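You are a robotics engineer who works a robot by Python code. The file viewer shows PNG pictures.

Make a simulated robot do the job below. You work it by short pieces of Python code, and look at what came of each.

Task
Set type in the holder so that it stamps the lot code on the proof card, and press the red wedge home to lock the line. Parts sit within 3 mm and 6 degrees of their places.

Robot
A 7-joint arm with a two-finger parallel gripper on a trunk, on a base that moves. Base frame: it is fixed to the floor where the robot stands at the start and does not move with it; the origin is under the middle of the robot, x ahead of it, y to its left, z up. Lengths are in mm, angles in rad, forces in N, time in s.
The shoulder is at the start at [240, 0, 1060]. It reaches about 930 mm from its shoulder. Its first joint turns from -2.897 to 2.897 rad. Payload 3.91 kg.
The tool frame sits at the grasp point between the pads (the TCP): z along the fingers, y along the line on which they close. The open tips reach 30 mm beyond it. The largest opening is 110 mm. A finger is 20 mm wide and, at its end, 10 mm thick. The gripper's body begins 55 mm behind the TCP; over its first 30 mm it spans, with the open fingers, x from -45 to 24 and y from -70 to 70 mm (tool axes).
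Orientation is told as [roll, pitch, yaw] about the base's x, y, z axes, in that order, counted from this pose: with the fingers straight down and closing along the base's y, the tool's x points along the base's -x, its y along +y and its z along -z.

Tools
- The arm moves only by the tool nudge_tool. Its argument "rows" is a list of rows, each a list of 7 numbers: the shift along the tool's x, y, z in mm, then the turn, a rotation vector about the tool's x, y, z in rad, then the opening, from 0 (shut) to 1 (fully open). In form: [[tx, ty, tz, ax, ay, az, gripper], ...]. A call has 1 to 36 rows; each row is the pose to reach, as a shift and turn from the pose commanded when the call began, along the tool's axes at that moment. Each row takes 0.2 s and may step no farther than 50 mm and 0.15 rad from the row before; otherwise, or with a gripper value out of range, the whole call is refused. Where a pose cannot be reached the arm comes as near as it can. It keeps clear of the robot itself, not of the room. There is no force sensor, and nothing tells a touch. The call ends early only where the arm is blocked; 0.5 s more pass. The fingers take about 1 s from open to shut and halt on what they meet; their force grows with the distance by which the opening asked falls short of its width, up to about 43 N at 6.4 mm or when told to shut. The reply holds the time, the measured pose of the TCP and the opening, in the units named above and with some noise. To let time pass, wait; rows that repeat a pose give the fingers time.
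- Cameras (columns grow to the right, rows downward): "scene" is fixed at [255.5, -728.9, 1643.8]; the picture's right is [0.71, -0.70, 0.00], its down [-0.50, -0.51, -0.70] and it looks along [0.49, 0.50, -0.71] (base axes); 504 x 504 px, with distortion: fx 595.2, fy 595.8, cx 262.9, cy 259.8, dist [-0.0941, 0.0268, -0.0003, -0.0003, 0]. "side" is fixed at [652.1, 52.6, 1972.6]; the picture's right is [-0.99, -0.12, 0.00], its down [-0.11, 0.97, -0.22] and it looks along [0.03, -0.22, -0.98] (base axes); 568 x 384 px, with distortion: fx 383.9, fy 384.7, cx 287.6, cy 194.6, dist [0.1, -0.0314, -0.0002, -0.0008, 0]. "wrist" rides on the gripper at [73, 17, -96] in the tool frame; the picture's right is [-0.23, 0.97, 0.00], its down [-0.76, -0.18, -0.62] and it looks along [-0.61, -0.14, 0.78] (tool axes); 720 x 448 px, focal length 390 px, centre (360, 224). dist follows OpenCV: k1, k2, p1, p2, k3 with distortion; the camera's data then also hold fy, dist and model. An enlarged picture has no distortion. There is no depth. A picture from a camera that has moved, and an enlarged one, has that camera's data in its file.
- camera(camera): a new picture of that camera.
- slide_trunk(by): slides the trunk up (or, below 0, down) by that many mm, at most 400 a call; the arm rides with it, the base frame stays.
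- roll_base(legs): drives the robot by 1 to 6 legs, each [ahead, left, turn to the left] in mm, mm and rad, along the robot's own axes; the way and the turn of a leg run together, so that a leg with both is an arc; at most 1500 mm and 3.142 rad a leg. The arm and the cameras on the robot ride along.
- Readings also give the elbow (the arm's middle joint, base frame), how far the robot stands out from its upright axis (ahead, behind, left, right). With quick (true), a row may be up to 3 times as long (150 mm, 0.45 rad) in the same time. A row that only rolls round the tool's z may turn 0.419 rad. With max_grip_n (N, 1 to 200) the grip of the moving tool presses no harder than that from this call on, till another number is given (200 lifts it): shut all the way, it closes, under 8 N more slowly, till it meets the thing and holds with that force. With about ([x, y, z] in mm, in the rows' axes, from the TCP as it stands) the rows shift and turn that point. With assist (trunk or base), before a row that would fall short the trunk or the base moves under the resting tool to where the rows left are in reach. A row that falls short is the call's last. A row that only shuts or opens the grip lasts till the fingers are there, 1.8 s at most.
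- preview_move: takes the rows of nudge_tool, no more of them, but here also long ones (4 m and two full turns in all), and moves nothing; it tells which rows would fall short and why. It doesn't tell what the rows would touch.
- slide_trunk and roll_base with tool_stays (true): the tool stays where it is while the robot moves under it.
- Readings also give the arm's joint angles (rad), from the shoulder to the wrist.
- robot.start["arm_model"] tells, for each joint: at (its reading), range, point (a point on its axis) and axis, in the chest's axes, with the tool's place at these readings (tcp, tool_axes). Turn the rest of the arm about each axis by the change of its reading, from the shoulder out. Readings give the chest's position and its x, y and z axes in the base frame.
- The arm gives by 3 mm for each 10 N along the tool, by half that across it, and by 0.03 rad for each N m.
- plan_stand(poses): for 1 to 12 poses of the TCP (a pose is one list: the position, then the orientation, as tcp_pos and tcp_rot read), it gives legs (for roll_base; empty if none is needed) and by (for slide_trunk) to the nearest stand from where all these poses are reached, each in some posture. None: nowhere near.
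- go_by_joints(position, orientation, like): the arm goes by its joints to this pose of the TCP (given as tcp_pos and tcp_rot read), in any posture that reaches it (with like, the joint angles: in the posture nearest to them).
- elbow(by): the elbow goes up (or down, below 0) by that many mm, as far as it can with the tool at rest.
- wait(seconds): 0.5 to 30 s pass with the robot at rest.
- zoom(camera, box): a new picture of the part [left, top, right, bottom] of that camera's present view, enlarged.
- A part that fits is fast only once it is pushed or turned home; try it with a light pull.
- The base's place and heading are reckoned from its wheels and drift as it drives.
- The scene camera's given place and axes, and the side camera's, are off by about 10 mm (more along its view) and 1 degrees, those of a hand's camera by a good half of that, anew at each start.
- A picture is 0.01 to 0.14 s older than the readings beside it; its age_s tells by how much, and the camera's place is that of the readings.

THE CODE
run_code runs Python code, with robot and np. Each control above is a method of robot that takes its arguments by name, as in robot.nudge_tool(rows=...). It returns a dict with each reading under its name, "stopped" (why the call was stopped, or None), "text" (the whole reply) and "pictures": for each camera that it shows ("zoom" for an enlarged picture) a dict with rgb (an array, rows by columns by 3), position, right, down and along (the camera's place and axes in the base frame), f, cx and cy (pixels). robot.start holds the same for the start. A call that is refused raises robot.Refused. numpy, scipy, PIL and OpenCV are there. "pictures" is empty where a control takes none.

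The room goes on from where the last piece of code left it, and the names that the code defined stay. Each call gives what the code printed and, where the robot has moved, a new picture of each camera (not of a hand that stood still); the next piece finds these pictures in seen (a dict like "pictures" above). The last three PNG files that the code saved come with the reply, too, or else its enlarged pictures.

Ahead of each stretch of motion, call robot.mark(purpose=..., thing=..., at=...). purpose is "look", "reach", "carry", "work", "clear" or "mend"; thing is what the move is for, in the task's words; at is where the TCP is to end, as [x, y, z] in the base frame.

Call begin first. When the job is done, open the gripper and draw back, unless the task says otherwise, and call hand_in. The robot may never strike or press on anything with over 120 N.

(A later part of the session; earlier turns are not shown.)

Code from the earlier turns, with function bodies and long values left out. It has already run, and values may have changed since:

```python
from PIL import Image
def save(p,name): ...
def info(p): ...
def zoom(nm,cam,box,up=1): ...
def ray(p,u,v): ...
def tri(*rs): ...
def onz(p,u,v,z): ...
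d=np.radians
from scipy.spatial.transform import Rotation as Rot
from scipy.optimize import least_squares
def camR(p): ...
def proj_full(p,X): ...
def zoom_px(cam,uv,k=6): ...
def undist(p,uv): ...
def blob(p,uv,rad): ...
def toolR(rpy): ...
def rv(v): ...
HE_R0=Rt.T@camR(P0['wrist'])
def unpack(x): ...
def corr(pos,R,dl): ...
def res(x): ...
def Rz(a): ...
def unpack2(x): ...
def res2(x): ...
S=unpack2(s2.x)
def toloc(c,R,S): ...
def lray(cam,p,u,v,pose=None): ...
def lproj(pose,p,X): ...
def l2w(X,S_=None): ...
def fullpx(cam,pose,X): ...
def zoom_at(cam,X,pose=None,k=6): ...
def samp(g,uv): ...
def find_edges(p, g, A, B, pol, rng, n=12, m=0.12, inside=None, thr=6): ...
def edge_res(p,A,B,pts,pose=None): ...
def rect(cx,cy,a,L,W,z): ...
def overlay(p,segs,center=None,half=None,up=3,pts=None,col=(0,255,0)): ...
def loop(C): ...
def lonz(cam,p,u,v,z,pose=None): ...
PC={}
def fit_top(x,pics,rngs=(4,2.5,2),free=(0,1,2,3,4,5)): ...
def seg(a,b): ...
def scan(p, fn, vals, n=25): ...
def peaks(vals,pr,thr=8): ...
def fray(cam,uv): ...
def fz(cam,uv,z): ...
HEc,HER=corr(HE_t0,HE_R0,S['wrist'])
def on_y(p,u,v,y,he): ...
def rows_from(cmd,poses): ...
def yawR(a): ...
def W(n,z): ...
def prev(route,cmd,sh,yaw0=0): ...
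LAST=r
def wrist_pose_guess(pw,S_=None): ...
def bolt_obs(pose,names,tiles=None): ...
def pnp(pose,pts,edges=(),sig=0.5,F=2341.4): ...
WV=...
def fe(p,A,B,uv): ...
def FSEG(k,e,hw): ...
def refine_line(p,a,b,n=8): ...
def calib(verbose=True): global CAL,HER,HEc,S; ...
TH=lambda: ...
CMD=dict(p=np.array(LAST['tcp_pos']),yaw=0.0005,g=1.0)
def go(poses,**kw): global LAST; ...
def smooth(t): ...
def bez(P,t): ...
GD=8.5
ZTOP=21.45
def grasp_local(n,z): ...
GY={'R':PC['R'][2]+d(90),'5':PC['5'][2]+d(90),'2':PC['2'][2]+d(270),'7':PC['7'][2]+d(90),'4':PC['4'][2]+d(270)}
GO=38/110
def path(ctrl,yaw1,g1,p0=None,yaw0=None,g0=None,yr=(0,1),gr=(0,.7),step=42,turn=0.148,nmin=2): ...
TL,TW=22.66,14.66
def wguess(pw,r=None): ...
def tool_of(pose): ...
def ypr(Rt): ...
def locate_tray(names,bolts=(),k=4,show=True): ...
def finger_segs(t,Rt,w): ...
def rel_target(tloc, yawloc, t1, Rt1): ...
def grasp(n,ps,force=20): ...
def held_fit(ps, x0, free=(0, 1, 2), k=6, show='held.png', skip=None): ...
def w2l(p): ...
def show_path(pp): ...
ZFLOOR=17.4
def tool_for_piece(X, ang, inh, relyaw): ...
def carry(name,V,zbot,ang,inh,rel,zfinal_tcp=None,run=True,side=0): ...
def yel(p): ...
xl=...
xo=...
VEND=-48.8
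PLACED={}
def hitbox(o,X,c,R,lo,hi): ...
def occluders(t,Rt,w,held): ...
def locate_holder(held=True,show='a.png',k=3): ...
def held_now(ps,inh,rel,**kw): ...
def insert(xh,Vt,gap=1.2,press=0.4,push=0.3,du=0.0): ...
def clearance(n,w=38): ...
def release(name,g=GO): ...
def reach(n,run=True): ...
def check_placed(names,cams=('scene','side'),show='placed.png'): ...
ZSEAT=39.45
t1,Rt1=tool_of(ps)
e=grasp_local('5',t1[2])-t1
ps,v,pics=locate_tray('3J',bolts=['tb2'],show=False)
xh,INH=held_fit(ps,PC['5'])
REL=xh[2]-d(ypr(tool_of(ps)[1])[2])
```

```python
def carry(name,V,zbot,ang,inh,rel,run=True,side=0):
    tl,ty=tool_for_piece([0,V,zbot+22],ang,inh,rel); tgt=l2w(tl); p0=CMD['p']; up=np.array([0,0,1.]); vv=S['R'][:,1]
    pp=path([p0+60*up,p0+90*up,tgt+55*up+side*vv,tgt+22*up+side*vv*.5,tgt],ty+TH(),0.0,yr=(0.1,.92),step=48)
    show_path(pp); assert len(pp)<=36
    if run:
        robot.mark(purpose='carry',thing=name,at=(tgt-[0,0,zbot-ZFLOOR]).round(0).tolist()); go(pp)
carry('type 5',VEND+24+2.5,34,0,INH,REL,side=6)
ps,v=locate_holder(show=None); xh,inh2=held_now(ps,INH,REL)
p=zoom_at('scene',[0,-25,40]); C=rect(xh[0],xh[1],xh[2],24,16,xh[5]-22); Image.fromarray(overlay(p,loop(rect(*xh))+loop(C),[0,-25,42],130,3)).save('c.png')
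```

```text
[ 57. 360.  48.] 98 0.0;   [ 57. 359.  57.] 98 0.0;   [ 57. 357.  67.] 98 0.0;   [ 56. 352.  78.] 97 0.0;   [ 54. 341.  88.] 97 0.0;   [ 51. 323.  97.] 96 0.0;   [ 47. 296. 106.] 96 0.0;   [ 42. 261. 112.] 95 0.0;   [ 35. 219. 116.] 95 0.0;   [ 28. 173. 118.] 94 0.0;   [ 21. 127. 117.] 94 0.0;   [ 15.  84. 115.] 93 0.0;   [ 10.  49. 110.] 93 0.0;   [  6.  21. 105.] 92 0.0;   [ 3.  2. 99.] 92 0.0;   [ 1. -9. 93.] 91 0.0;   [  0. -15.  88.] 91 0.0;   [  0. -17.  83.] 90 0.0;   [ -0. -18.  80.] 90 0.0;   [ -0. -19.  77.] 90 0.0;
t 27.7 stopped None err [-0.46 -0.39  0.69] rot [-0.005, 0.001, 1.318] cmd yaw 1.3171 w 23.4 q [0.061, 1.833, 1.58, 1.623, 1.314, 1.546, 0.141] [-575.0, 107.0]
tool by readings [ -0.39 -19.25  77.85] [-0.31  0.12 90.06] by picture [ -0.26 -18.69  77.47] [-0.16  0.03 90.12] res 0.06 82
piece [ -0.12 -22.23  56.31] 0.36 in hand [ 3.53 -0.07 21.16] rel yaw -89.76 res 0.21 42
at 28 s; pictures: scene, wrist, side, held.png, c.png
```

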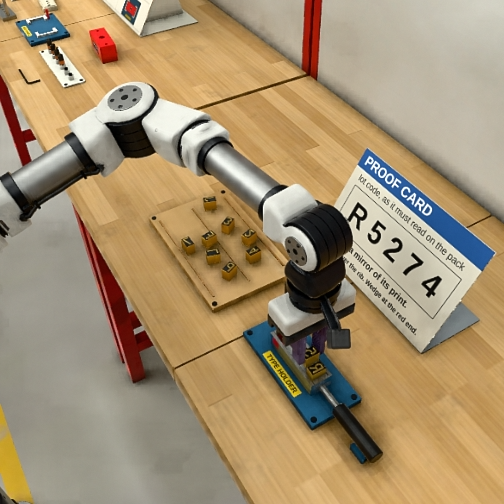

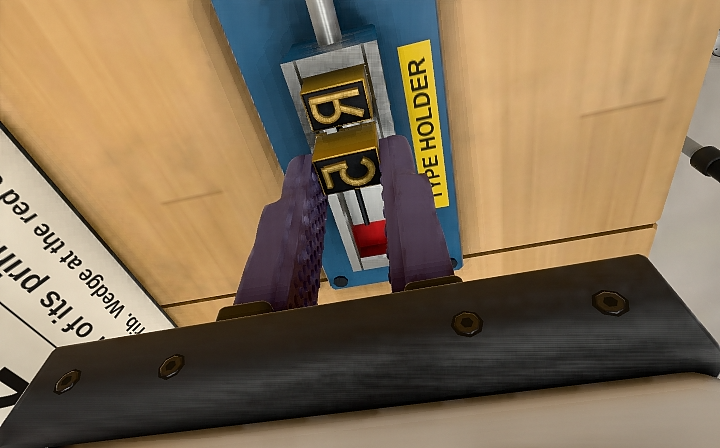

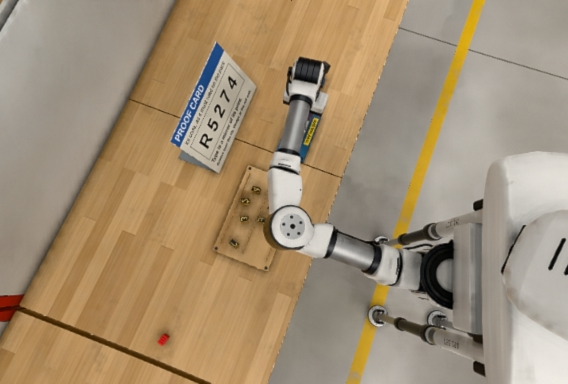

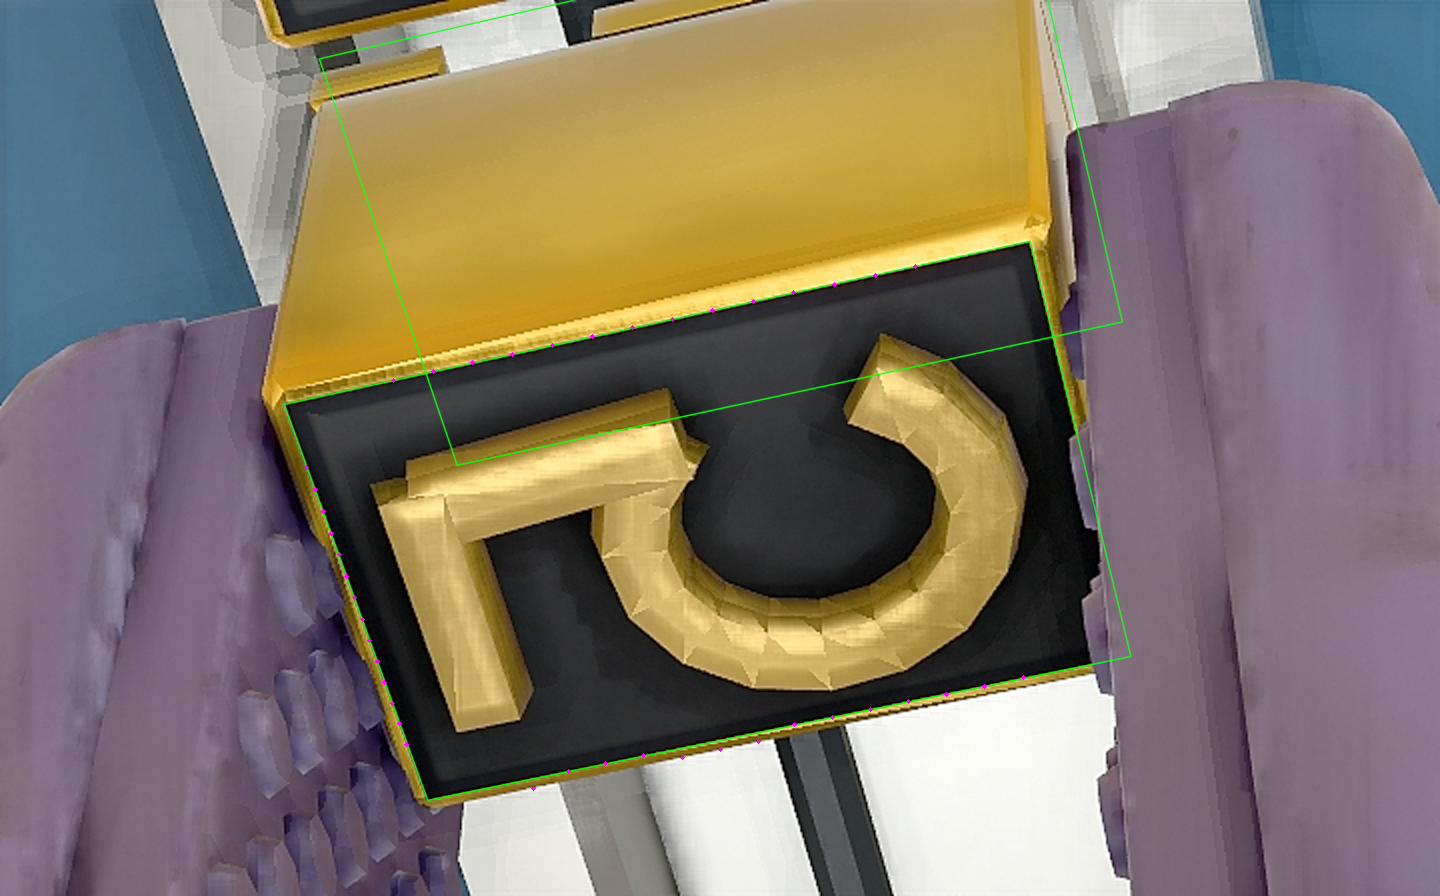

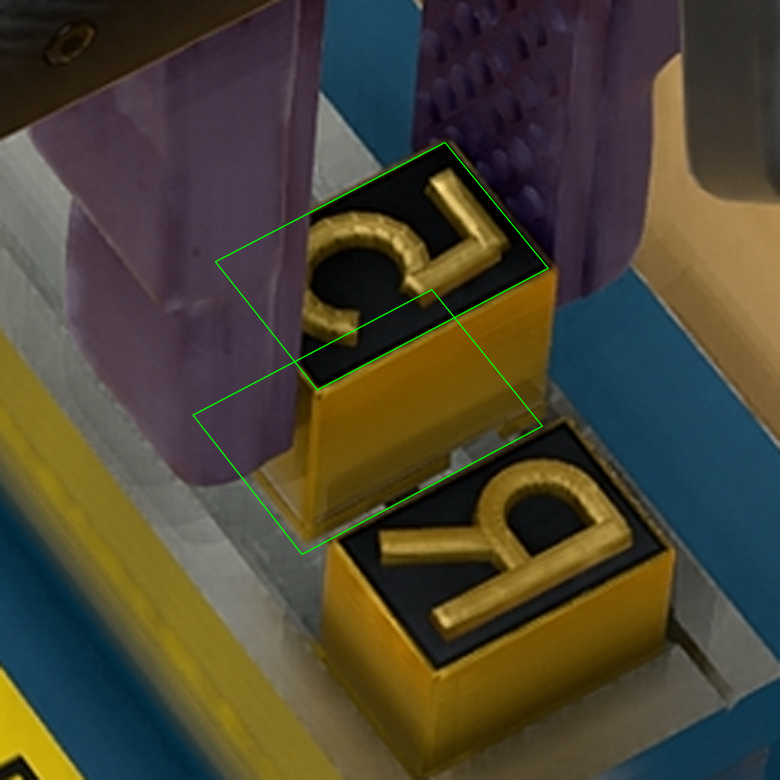

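```python
WV.append(v)
insert(xh,VEND+24,press=0.5,push=0.4)
ps,v=locate_holder(show=None); xh,inh2=held_now(ps,INH,REL)
```

```text
t 29.2 stopped None err [1.97 0.61 2.85] rot [-0.003, 0.001, 1.314] cmd yaw 1.3108 w 23.4 q [0.068, 1.81, 1.602, 1.627, 1.337, 1.525, 0.143] [-575.0, 107.0]
tool by readings [  1.83 -20.64  62.65] [-0.15  0.15 89.58] by picture [ -1.36 -24.09  70.66] [-1.93 -0.07 89.49] res 0.27 52
piece [ -0.51 -27.6   49.51] 0.52 in hand [ 3.53 -0.17 21.17] rel yaw -88.97 res 0.49 42
at 29 s; pictures: scene, wrist, side, held.png
```

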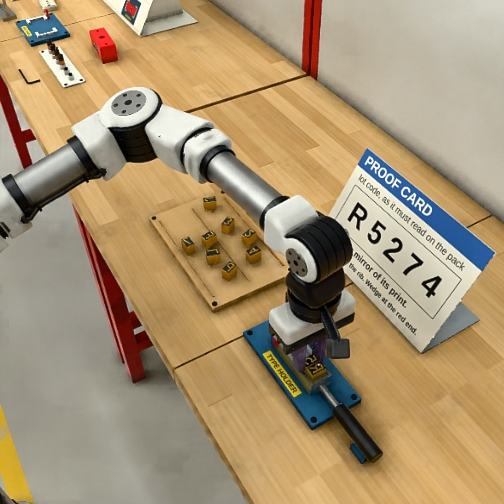

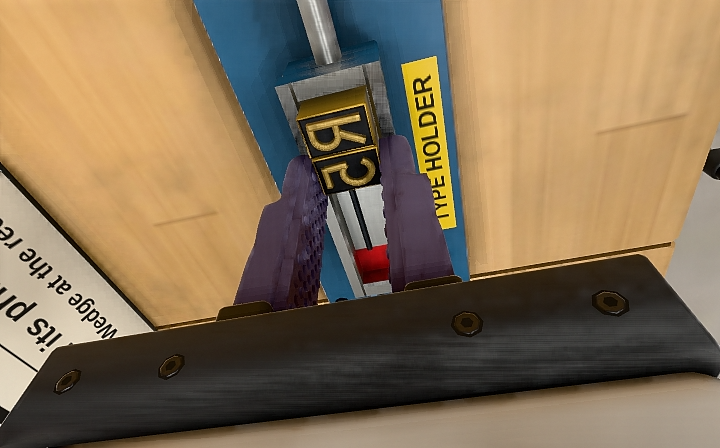

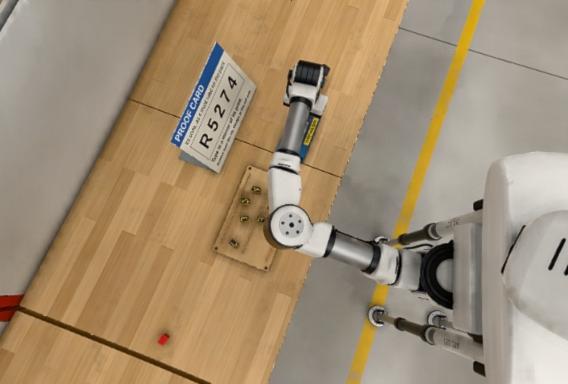

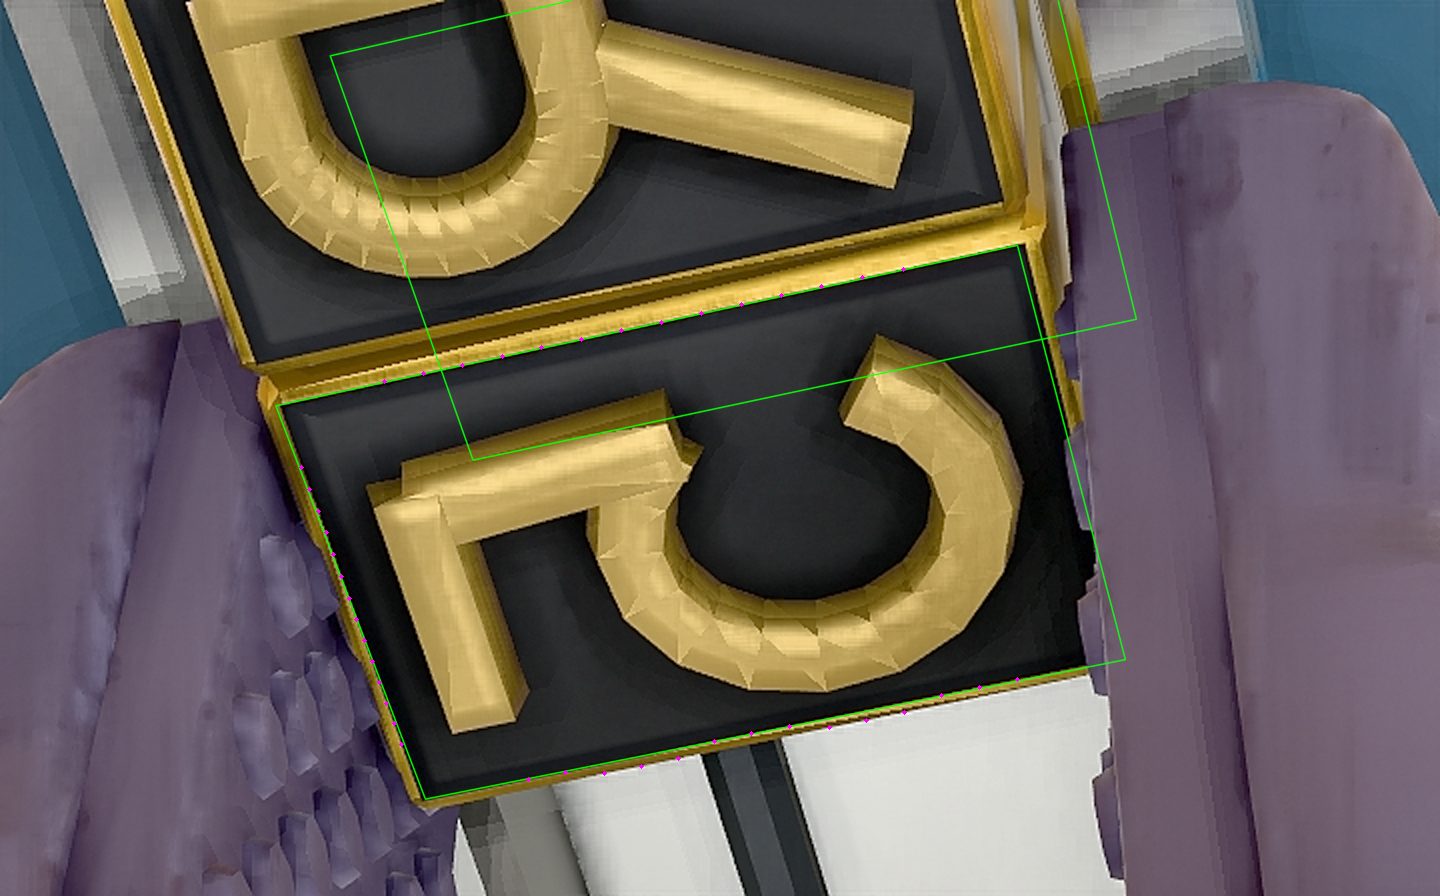

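```python
def pnp(pose,pts,edges=(),sig=0.5,F=2341.4,prior=None):
    def f(x):
        ps=corr(*pose,x); o=[]
        for X,xy in pts:
            q=(X-ps[0])@ps[1]; o.append((q[:2]/q[2]-xy)*F/sig)
        for p,A,B,e,w in edges: o.append(edge_res(p,A,B,e,ps)*w)
        if prior is None: o.append(x/[5,5,5,.02,.02,.02])
        else: o+=[(ps[0]-prior[0])/2,Rot.from_matrix(prior[1].T@ps[1]).as_rotvec()/0.003]
        return np.concatenate(o)
    s_=least_squares(f,np.zeros(6),x_scale='jac',loss='cauchy' if prior is not None else 'soft_l1'); return corr(*pose,s_.x),s_
def locate_holder(held=True,show='a.png',k=3):
    pw=robot.camera(camera='wrist')['pictures']['wrist']; pose=wguess(pw); t,Rt=tool_of(pose); B=occluders(t,Rt,LAST['gripper_width'],held)
    pics=[zoom_at('wrist',[-10,V,20],pose,k) for V in(-45,0,45)]; ps=pose; M=[]
    for C,kind in[(rect(*xl),'y'),(rect(*xo),'o')]:
        for A,Bb in loop(C):
            L=np.linalg.norm(Bb-A); n=max(int(L/4),3)
            for i in range(n):
                a=A+(Bb-A)*(i+.15)/n; b=A+(Bb-A)*(i+.85)/n
                if not any(hitbox(pose[0],X,*bx) for bx in B for X in(a,b)): M.append((a,b,kind,C.mean(0)))
    for it,rng in enumerate((3.5,1.6,0.7,0.35)):
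        E=[]
        for p in pics:
            p['pose']=ps; G={'y':yel(p),'o':p['rgb'][...,0].astype(float)}
            for a,b,kind,cc in M:
                if it==0 and kind=='o': continue
                uv=lproj(ps,p,(a+b)/2)
                if not(25<uv[0]<695 and 25<uv[1]<423): continue
                sc=p['f']/((a-ps[0])@ps[1][:,2]); e=find_edges(p,G[kind],a,b,-1,rng*sc,n=2,m=.1,inside=cc,thr=6)
                if len(e): E.append((p,a,b,e,1/((0.8 if it==0 else 0.2)*sc)))
        ps,s_=pnp(ps,[],E,prior=pose)
    for p in pics: p['pose']=ps
    if show: Image.fromarray(np.vstack([overlay(p,loop(rect(*xl))+loop(rect(*xo)),up=1,pts=np.vstack([e for q,a,b,e,w in E if q is p]+[np.zeros((0,2))])) for p in pics])).save(show)
    t1,Rt1=tool_of(ps); print('tool by readings',t,ypr(Rt),'by picture',t1,ypr(Rt1),'res',np.median(np.abs(s_.fun)).round(2),len(E))
    E=[(p,a,b,e,w) for p,a,b,e,w in E if np.abs(edge_res(p,a,b,e,ps)*w).max()<1.2]
    return ps,dict(pos=pw['position'].copy(),R=camR(pw),pts=[],edges=[(p,a,b,e,w*.7) for p,a,b,e,w in E],tcp=np.array(LAST['tcp_pos']),rot=np.array(LAST['tcp_rot']))
ps,v=locate_holder(); xh,inh2=held_now(ps,INH,REL)
p=zoom_at('scene',[0,-25,40]); Image.fromarray(overlay(p,loop(rect(*xh))+loop(rect(0.15,-40.8,0,TL,TW,39.6)),[0,-25,36],110,4)).save('c.png')
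```

```text
tool by readings [  1.83 -20.64  62.65] [-0.15  0.15 89.58] by picture [ -0.06 -21.06  60.63] [-0.11  0.07 89.65] res 0.06 73
piece [  0.02 -24.63  39.47] -0.17 in hand [ 3.54 -0.06 21.16] rel yaw -89.83 res 0.21 42
at 29 s; pictures: a.png, held.png, c.png
```

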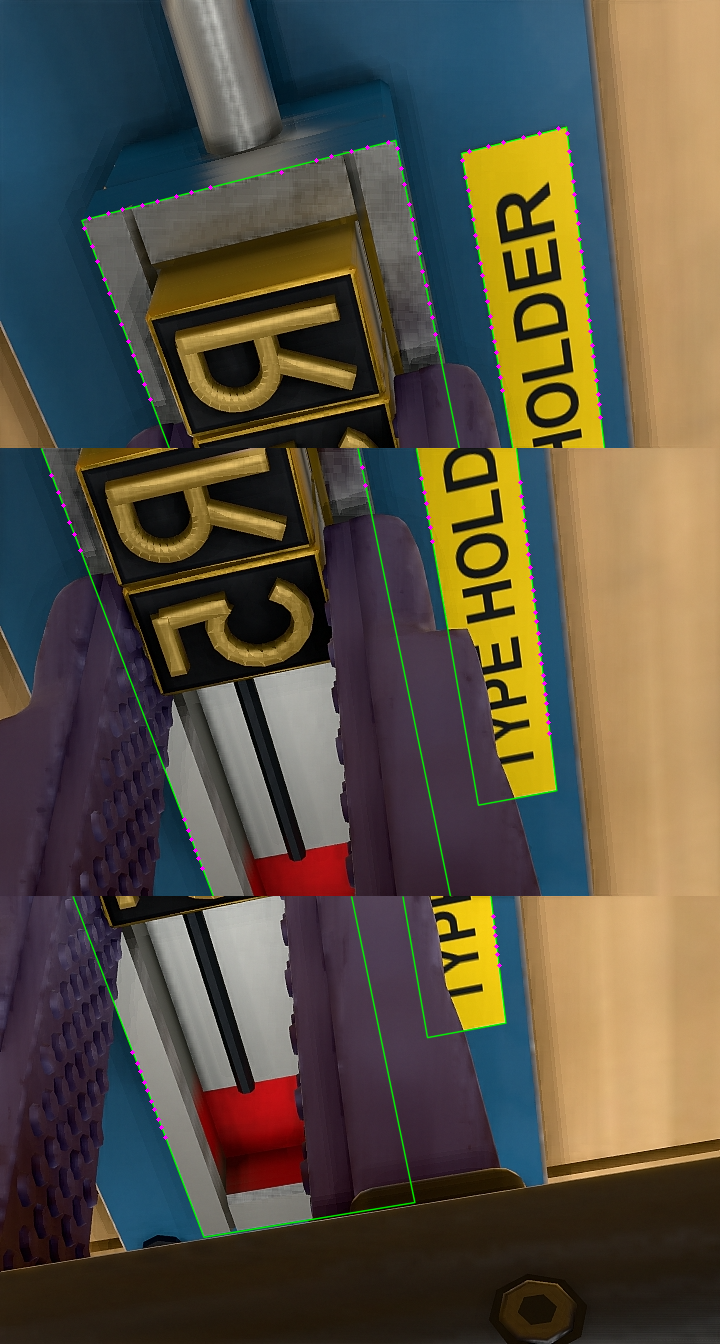

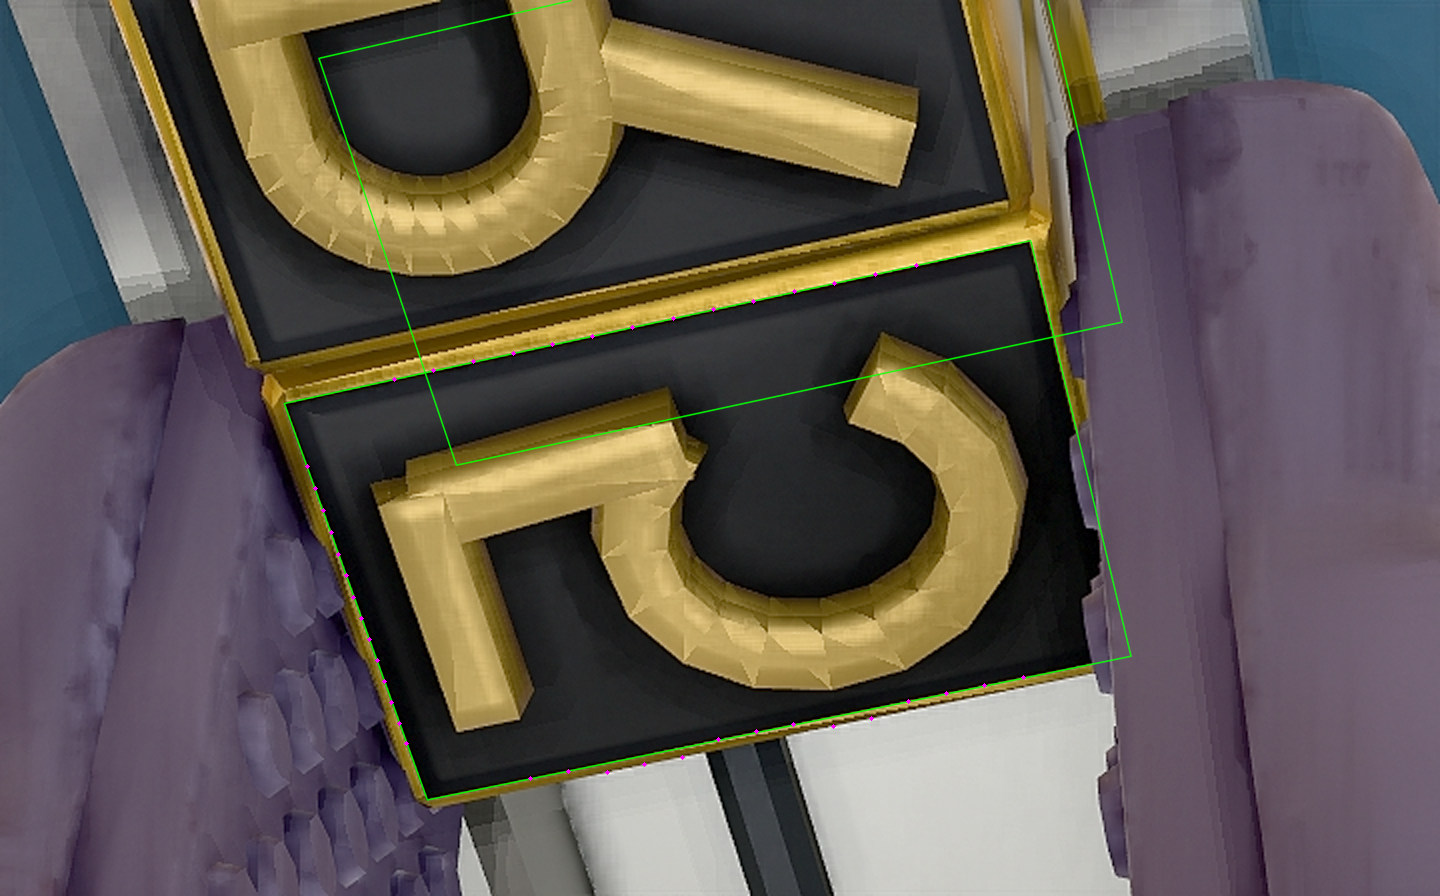

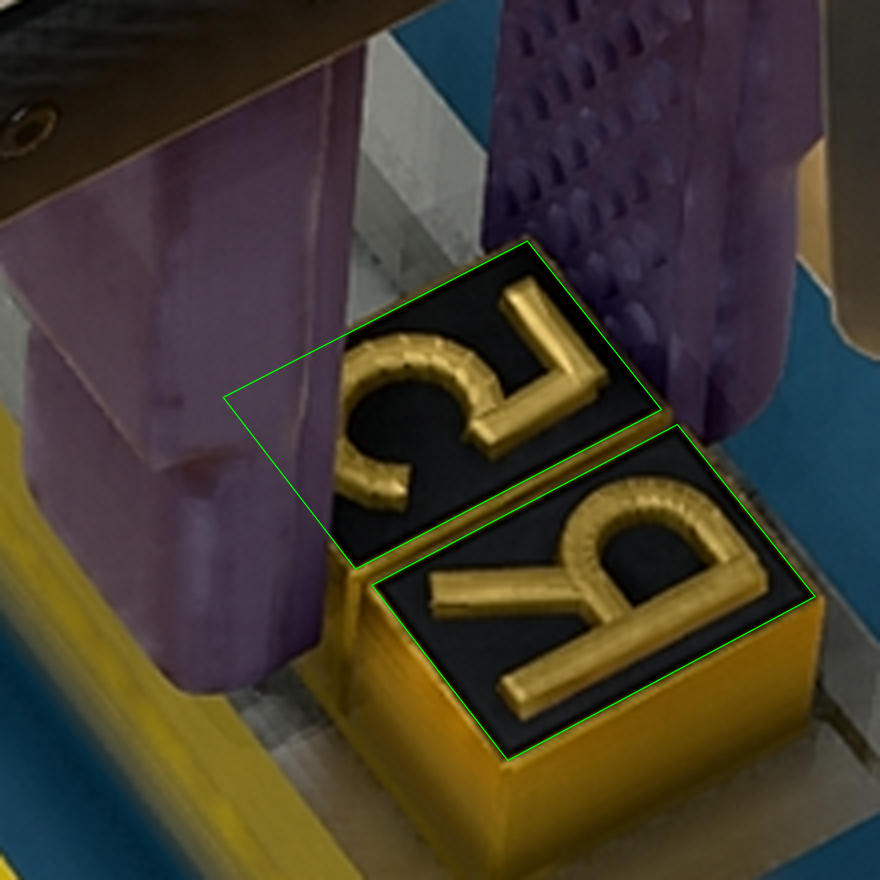

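```python
PLACED['5']=xh[1]
def wguess(pw,r=None):
    Rt=camR(pw)@HE_R0.T; c=0.4*np.array(LAST['tcp_pos'])+0.6*(CMD['p']+[0,0,.4])+Rt@HEc; return toloc(c,Rt@HER,S)
def reach(n,run=True):
    tgt=l2w(grasp_local(n,ZTOP+30+14)); p0=CMD['p']; up=np.array([0,0,1.])
    pp=path([p0+45*up,p0+70*up,tgt+60*up,tgt+25*up,tgt],GY[n]+TH(),GO,yr=(0.1,.95),step=48); show_path(pp); assert len(pp)<=36
    if run:
        robot.mark(purpose='reach',thing='type '+n,at=l2w(grasp_local(n,ZTOP+30-GD)).round(0).tolist()); go(pp)
release('type 5'); reach('2'); check_placed('R5');
```

```text
t 30.0 stopped None err [-0.43  0.31 -0.05] rot [-0.005, 0.002, 1.311] cmd yaw 1.3108 w 38.5 q [0.07, 1.81, 1.604, 1.628, 1.337, 1.524, 0.143] [-575.0, 107.0]
   [  0. -22.  66.] 90 0.35;   [  0. -21.  75.] 90 0.35;   [  1. -17.  85.] 91 0.35;   [ 4. -7. 95.] 93 0.35;   [  8.  12. 103.] 94 0.35;   [ 15.  41. 110.] 95 0.35;   [ 24.  80. 114.] 97 0.35;   [ 35. 124. 114.] 98 0.35;   [ 45. 168. 111.] 100 0.35;   [ 55. 207. 106.] 101 0.35;   [ 62. 237.  98.] 103 0.35;   [ 66. 256.  90.] 104 0.35;   [ 68. 265.  82.] 106 0.35;   [ 69. 269.  75.] 107 0.35;   [ 69. 270.  69.] 108 0.35;   [ 70. 270.  65.] 108 0.35;
t 33.5 stopped None err [ 0.4  -0.38 -0.15] rot [0.001, -0.001, 1.634] cmd yaw 1.6376 w 38.5 q [-0.583, 1.785, 1.539, 1.766, 1.353, 1.562, 0.321] [-575.0, 107.0]
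R [  0.12 -40.96  39.73] 0.18 0.25
5 [ -0.   -24.89  39.72] 0.44 0.28
at 34 s; pictures: scene, wrist, side, placed.png
```

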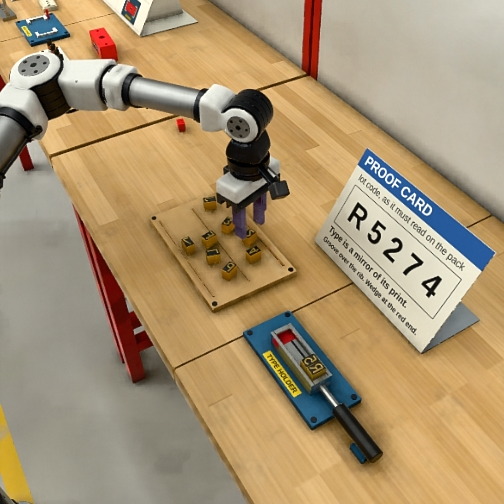

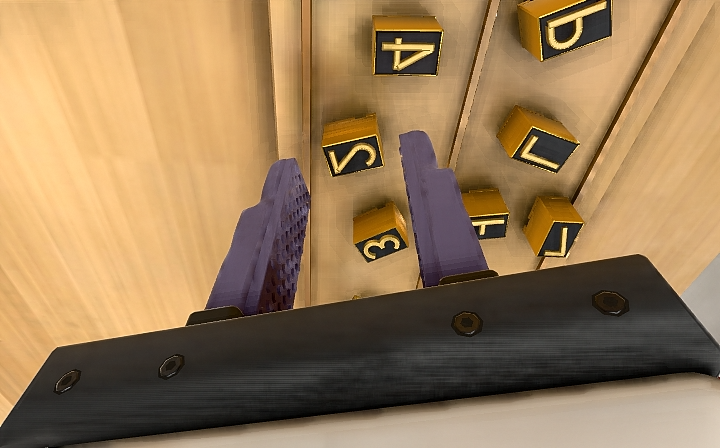

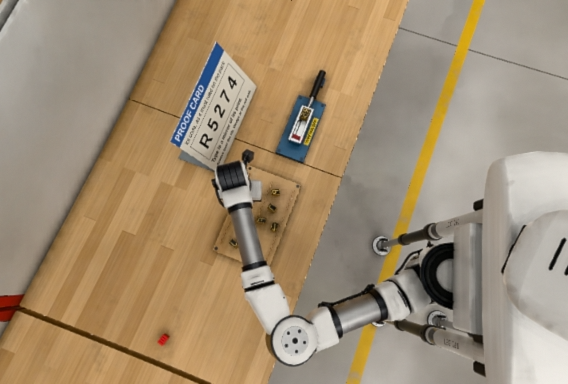

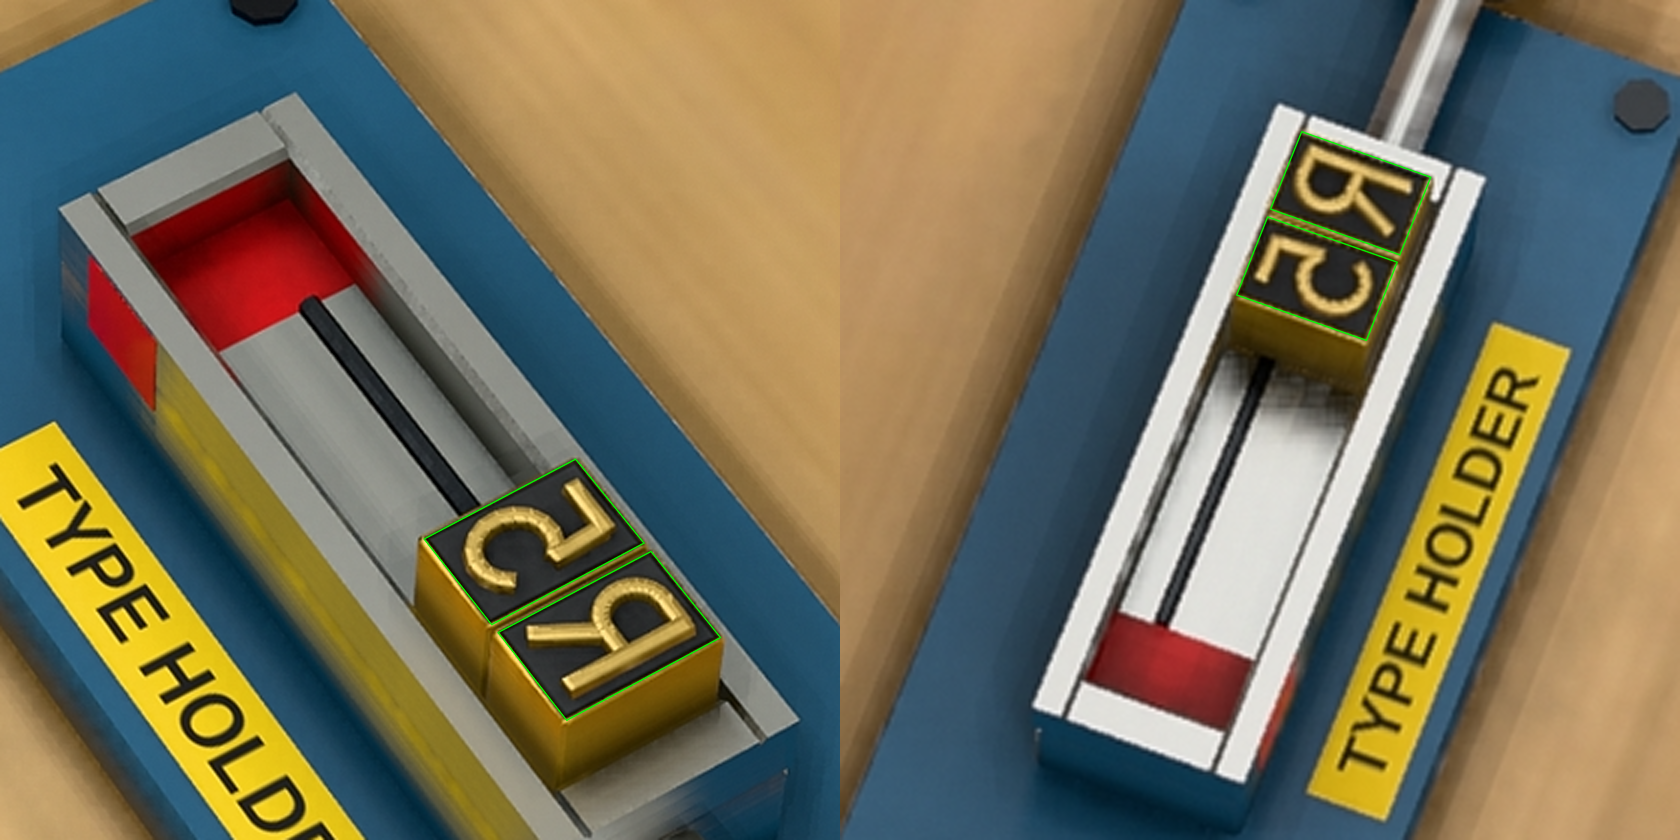

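```python
ps,v,pics=locate_tray('243LP'); WV.append(v)
t1,Rt1=tool_of(ps); e=grasp_local('2',t1[2])-t1; print('lateral',e)
assert np.linalg.norm(e)<3
grasp('2',ps)
ps,v,pics=locate_tray('4LP',show=False); xh,INH=held_fit(ps,PC['2']); REL=xh[2]-d(ypr(tool_of(ps)[1])[2])
def preview(pp):
    Rc=yawR(CMD['yaw']); rows=[[*map(float,Rc.T@(p-CMD['p'])),0.,0.,float(-(a-CMD['yaw'])),float(g)] for p,a,g in pp]; print(robot.preview_move(rows=rows)['text'])
def carry_path(V,zbot,ang,inh,rel,side=0):
    tl,ty=tool_for_piece([0,V,zbot+22],ang,inh,rel); tgt=l2w(tl); p0=CMD['p']; up=np.array([0,0,1.]); vv=S['R'][:,1]
    return path([p0+75*up,p0+90*up,tgt+60*up+side*vv,tgt+35*up+side*vv*.5,tgt],ty+TH(),0.0,yr=(0.08,.93),step=48)
pp=carry_path(VEND+40+2.5,34,0,INH,REL,side=8); show_path(pp); print(len(pp)); preview(pp)
```

```text
tool by readings [ 69.7  269.94  65.63] [ -0.01  -0.19 108.22] by picture [ 69.17 269.9   65.71] [  0.07  -0.02 108.14] res 0.16
lateral [0.33 0.15 0.  ]
t 36.2 stopped None err [-0.35 -0.35  0.71] rot [0.001, -0.002, 1.641] cmd yaw 1.6409 w 23.0 q [-0.579, 1.761, 1.574, 1.775, 1.386, 1.532, 0.307] [-575.0, 107.0]
tool by readings [ 69.74 270.02  43.21] [  0.07  -0.12 108.59] by picture [ 69.9  269.43  43.56] [  0.03  -0.07 108.62] res 0.18
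piece [ 68.74 272.96  21.45] -161.33 in hand [-3.69 -0.03 22.12] rel yaw -269.95 res 0.25 42
   [ 70. 270.  49.] 109 0.0;   [ 70. 270.  57.] 109 0.0;   [ 70. 269.  66.] 115 0.0;   [ 69. 268.  75.] 122 0.0;   [ 68. 265.  84.] 129 0.0;   [ 67. 259.  93.] 137 0.0;   [ 64. 250. 101.] 144 0.0;   [ 61. 237. 108.] 152 0.0;   [ 57. 220. 114.] 160 0.0;   [ 51. 200. 119.] 168 0.0;   [ 45. 176. 122.] 176 0.0;   [ 38. 150. 124.] 184 0.0;   [ 31. 124. 125.] 192 0.0;   [ 25.  98. 124.] 200 0.0;   [ 19.  74. 122.] 209 0.0;   [ 13.  53. 119.] 217 0.0;   [  9.  35. 115.] 225 0.0;   [  5.  22. 110.] 232 0.0;   [  3.  12. 105.] 240 0.0;   [  1.   6. 100.] 247 0.0;   [ 1.  2. 95.] 255 0.0;   [ 0. -1. 89.] 262 0.0;   [ 0. -2. 85.] 268 0.0;   [ 0. -2. 81.] 270 0.0;   [ 0. -3. 78.] 270 0.0;
25
every row is in reach
at 36 s; pictures: scene, wrist, side, tiles.png, held.png
```

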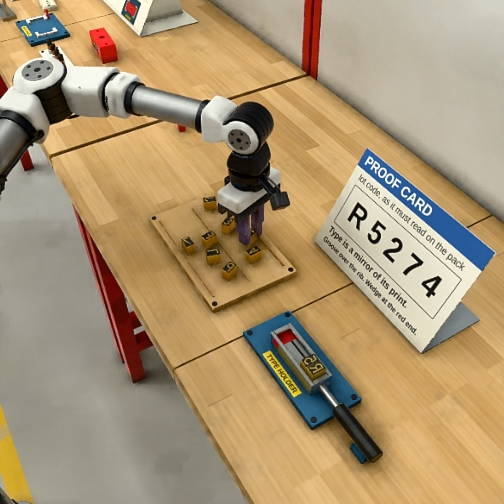

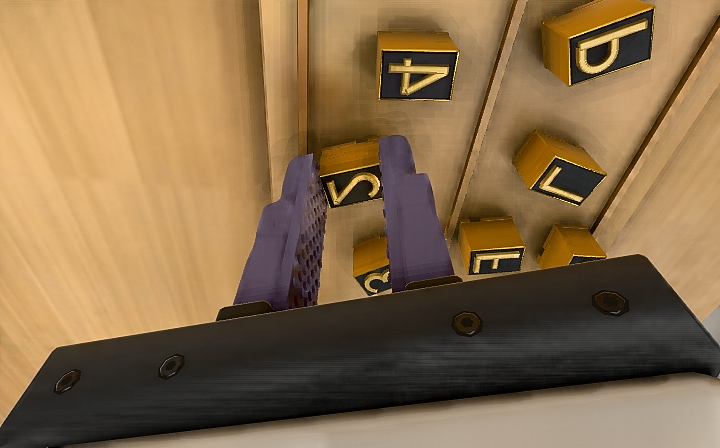

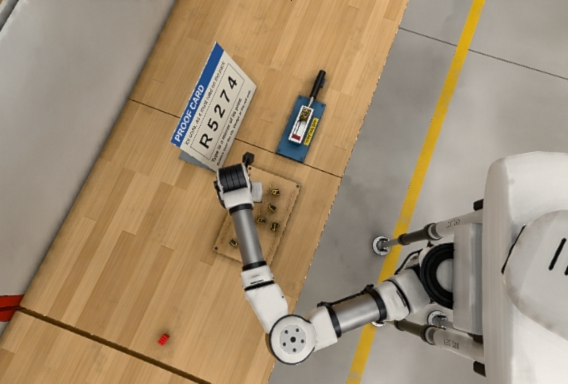

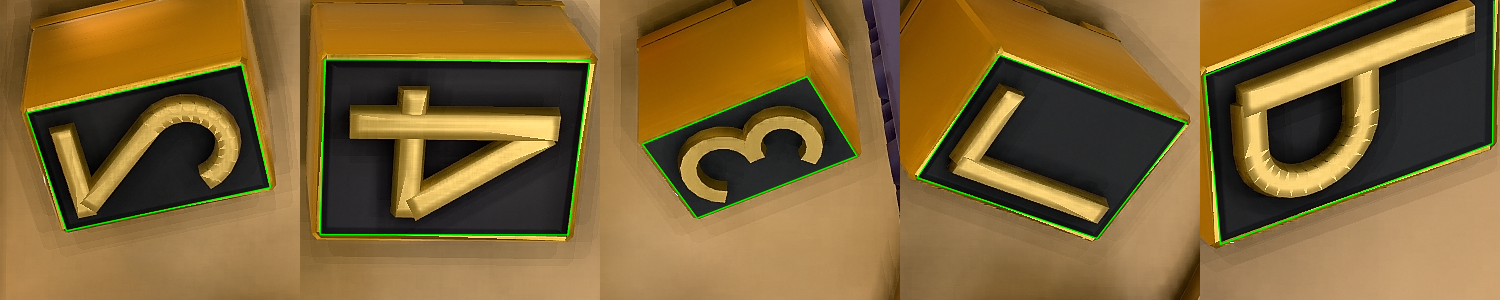

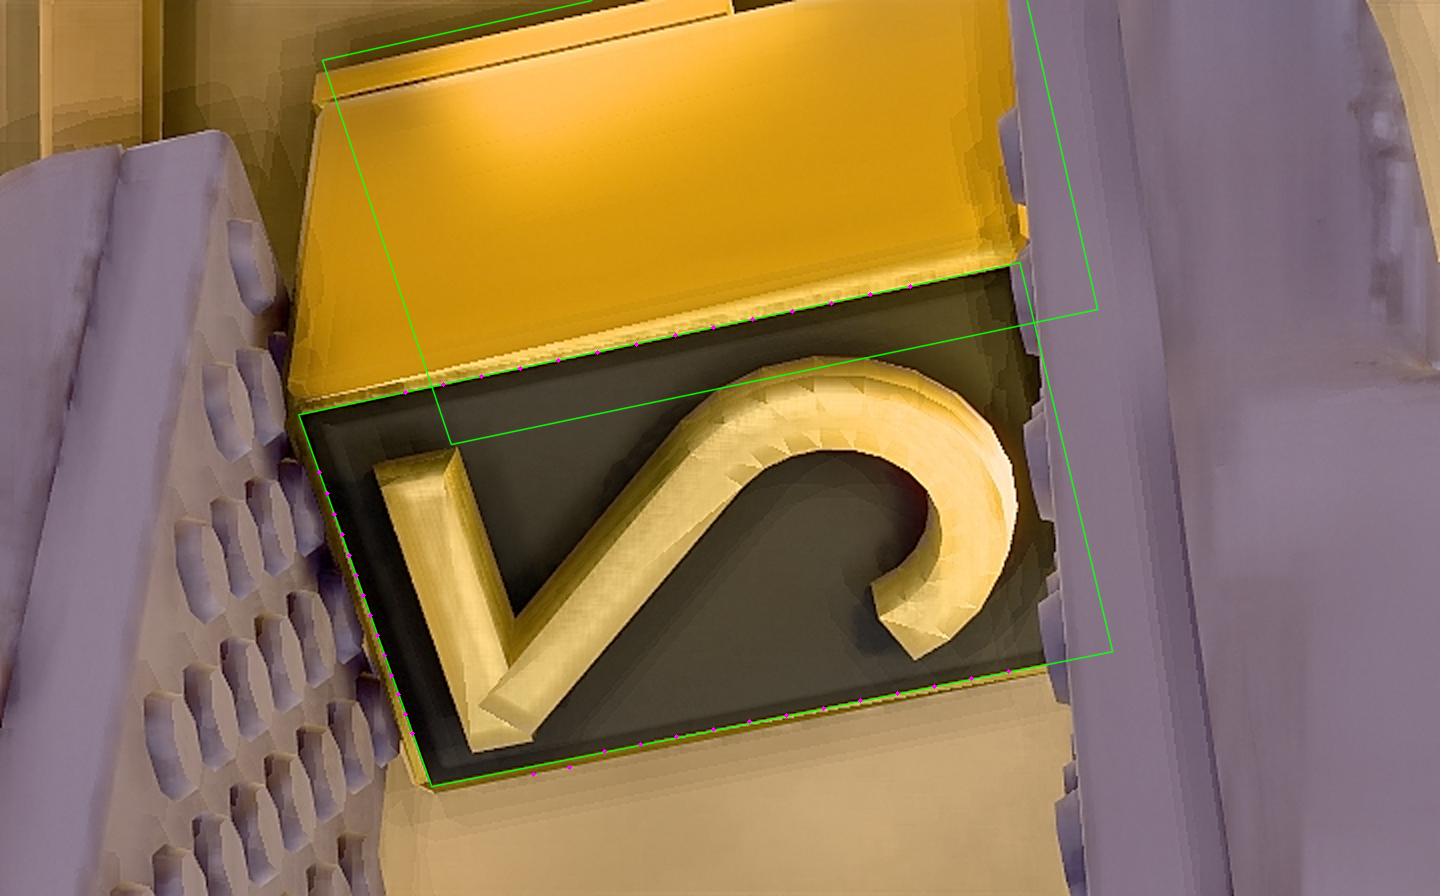

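```python
def run_carry(name,pp,zbot=34):
    robot.mark(purpose='carry',thing=name,at=(pp[-1][0]-[0,0,zbot-ZFLOOR]).round(0).tolist()); go(pp)
run_carry('type 2',pp)
ps,v=locate_holder(); xh,inh2=held_now(ps,INH,REL)
p=zoom_at('scene',[0,-10,40]); C=rect(xh[0],xh[1],xh[2],24,16,xh[5]-22); Image.fromarray(overlay(p,loop(rect(*xh))+loop(C),[0,-10,42],130,3)).save('c.png')
```

```text
t 41.5 stopped None err [-1.08  0.6   0.03] rot [-0.001, 0.001, -1.824] cmd yaw -1.8247 w 23.0 q [0.026, 1.955, 1.682, 1.658, 1.196, 1.435, -2.955] [-575.0, 107.0]
tool by readings [-0.44 -2.49 78.37] [ -0.02  -0.09 -89.98] by picture [-0.68 -2.64 78.12] [ -0.13  -0.08 -89.98] res 0.06 90
piece [-0.77 -6.31 56.01] -359.92 in hand [-3.64 -0.05 22.12] rel yaw -269.94 res 0.3 42
at 42 s; pictures: scene, wrist, side, a.png, held.png, c.png
```

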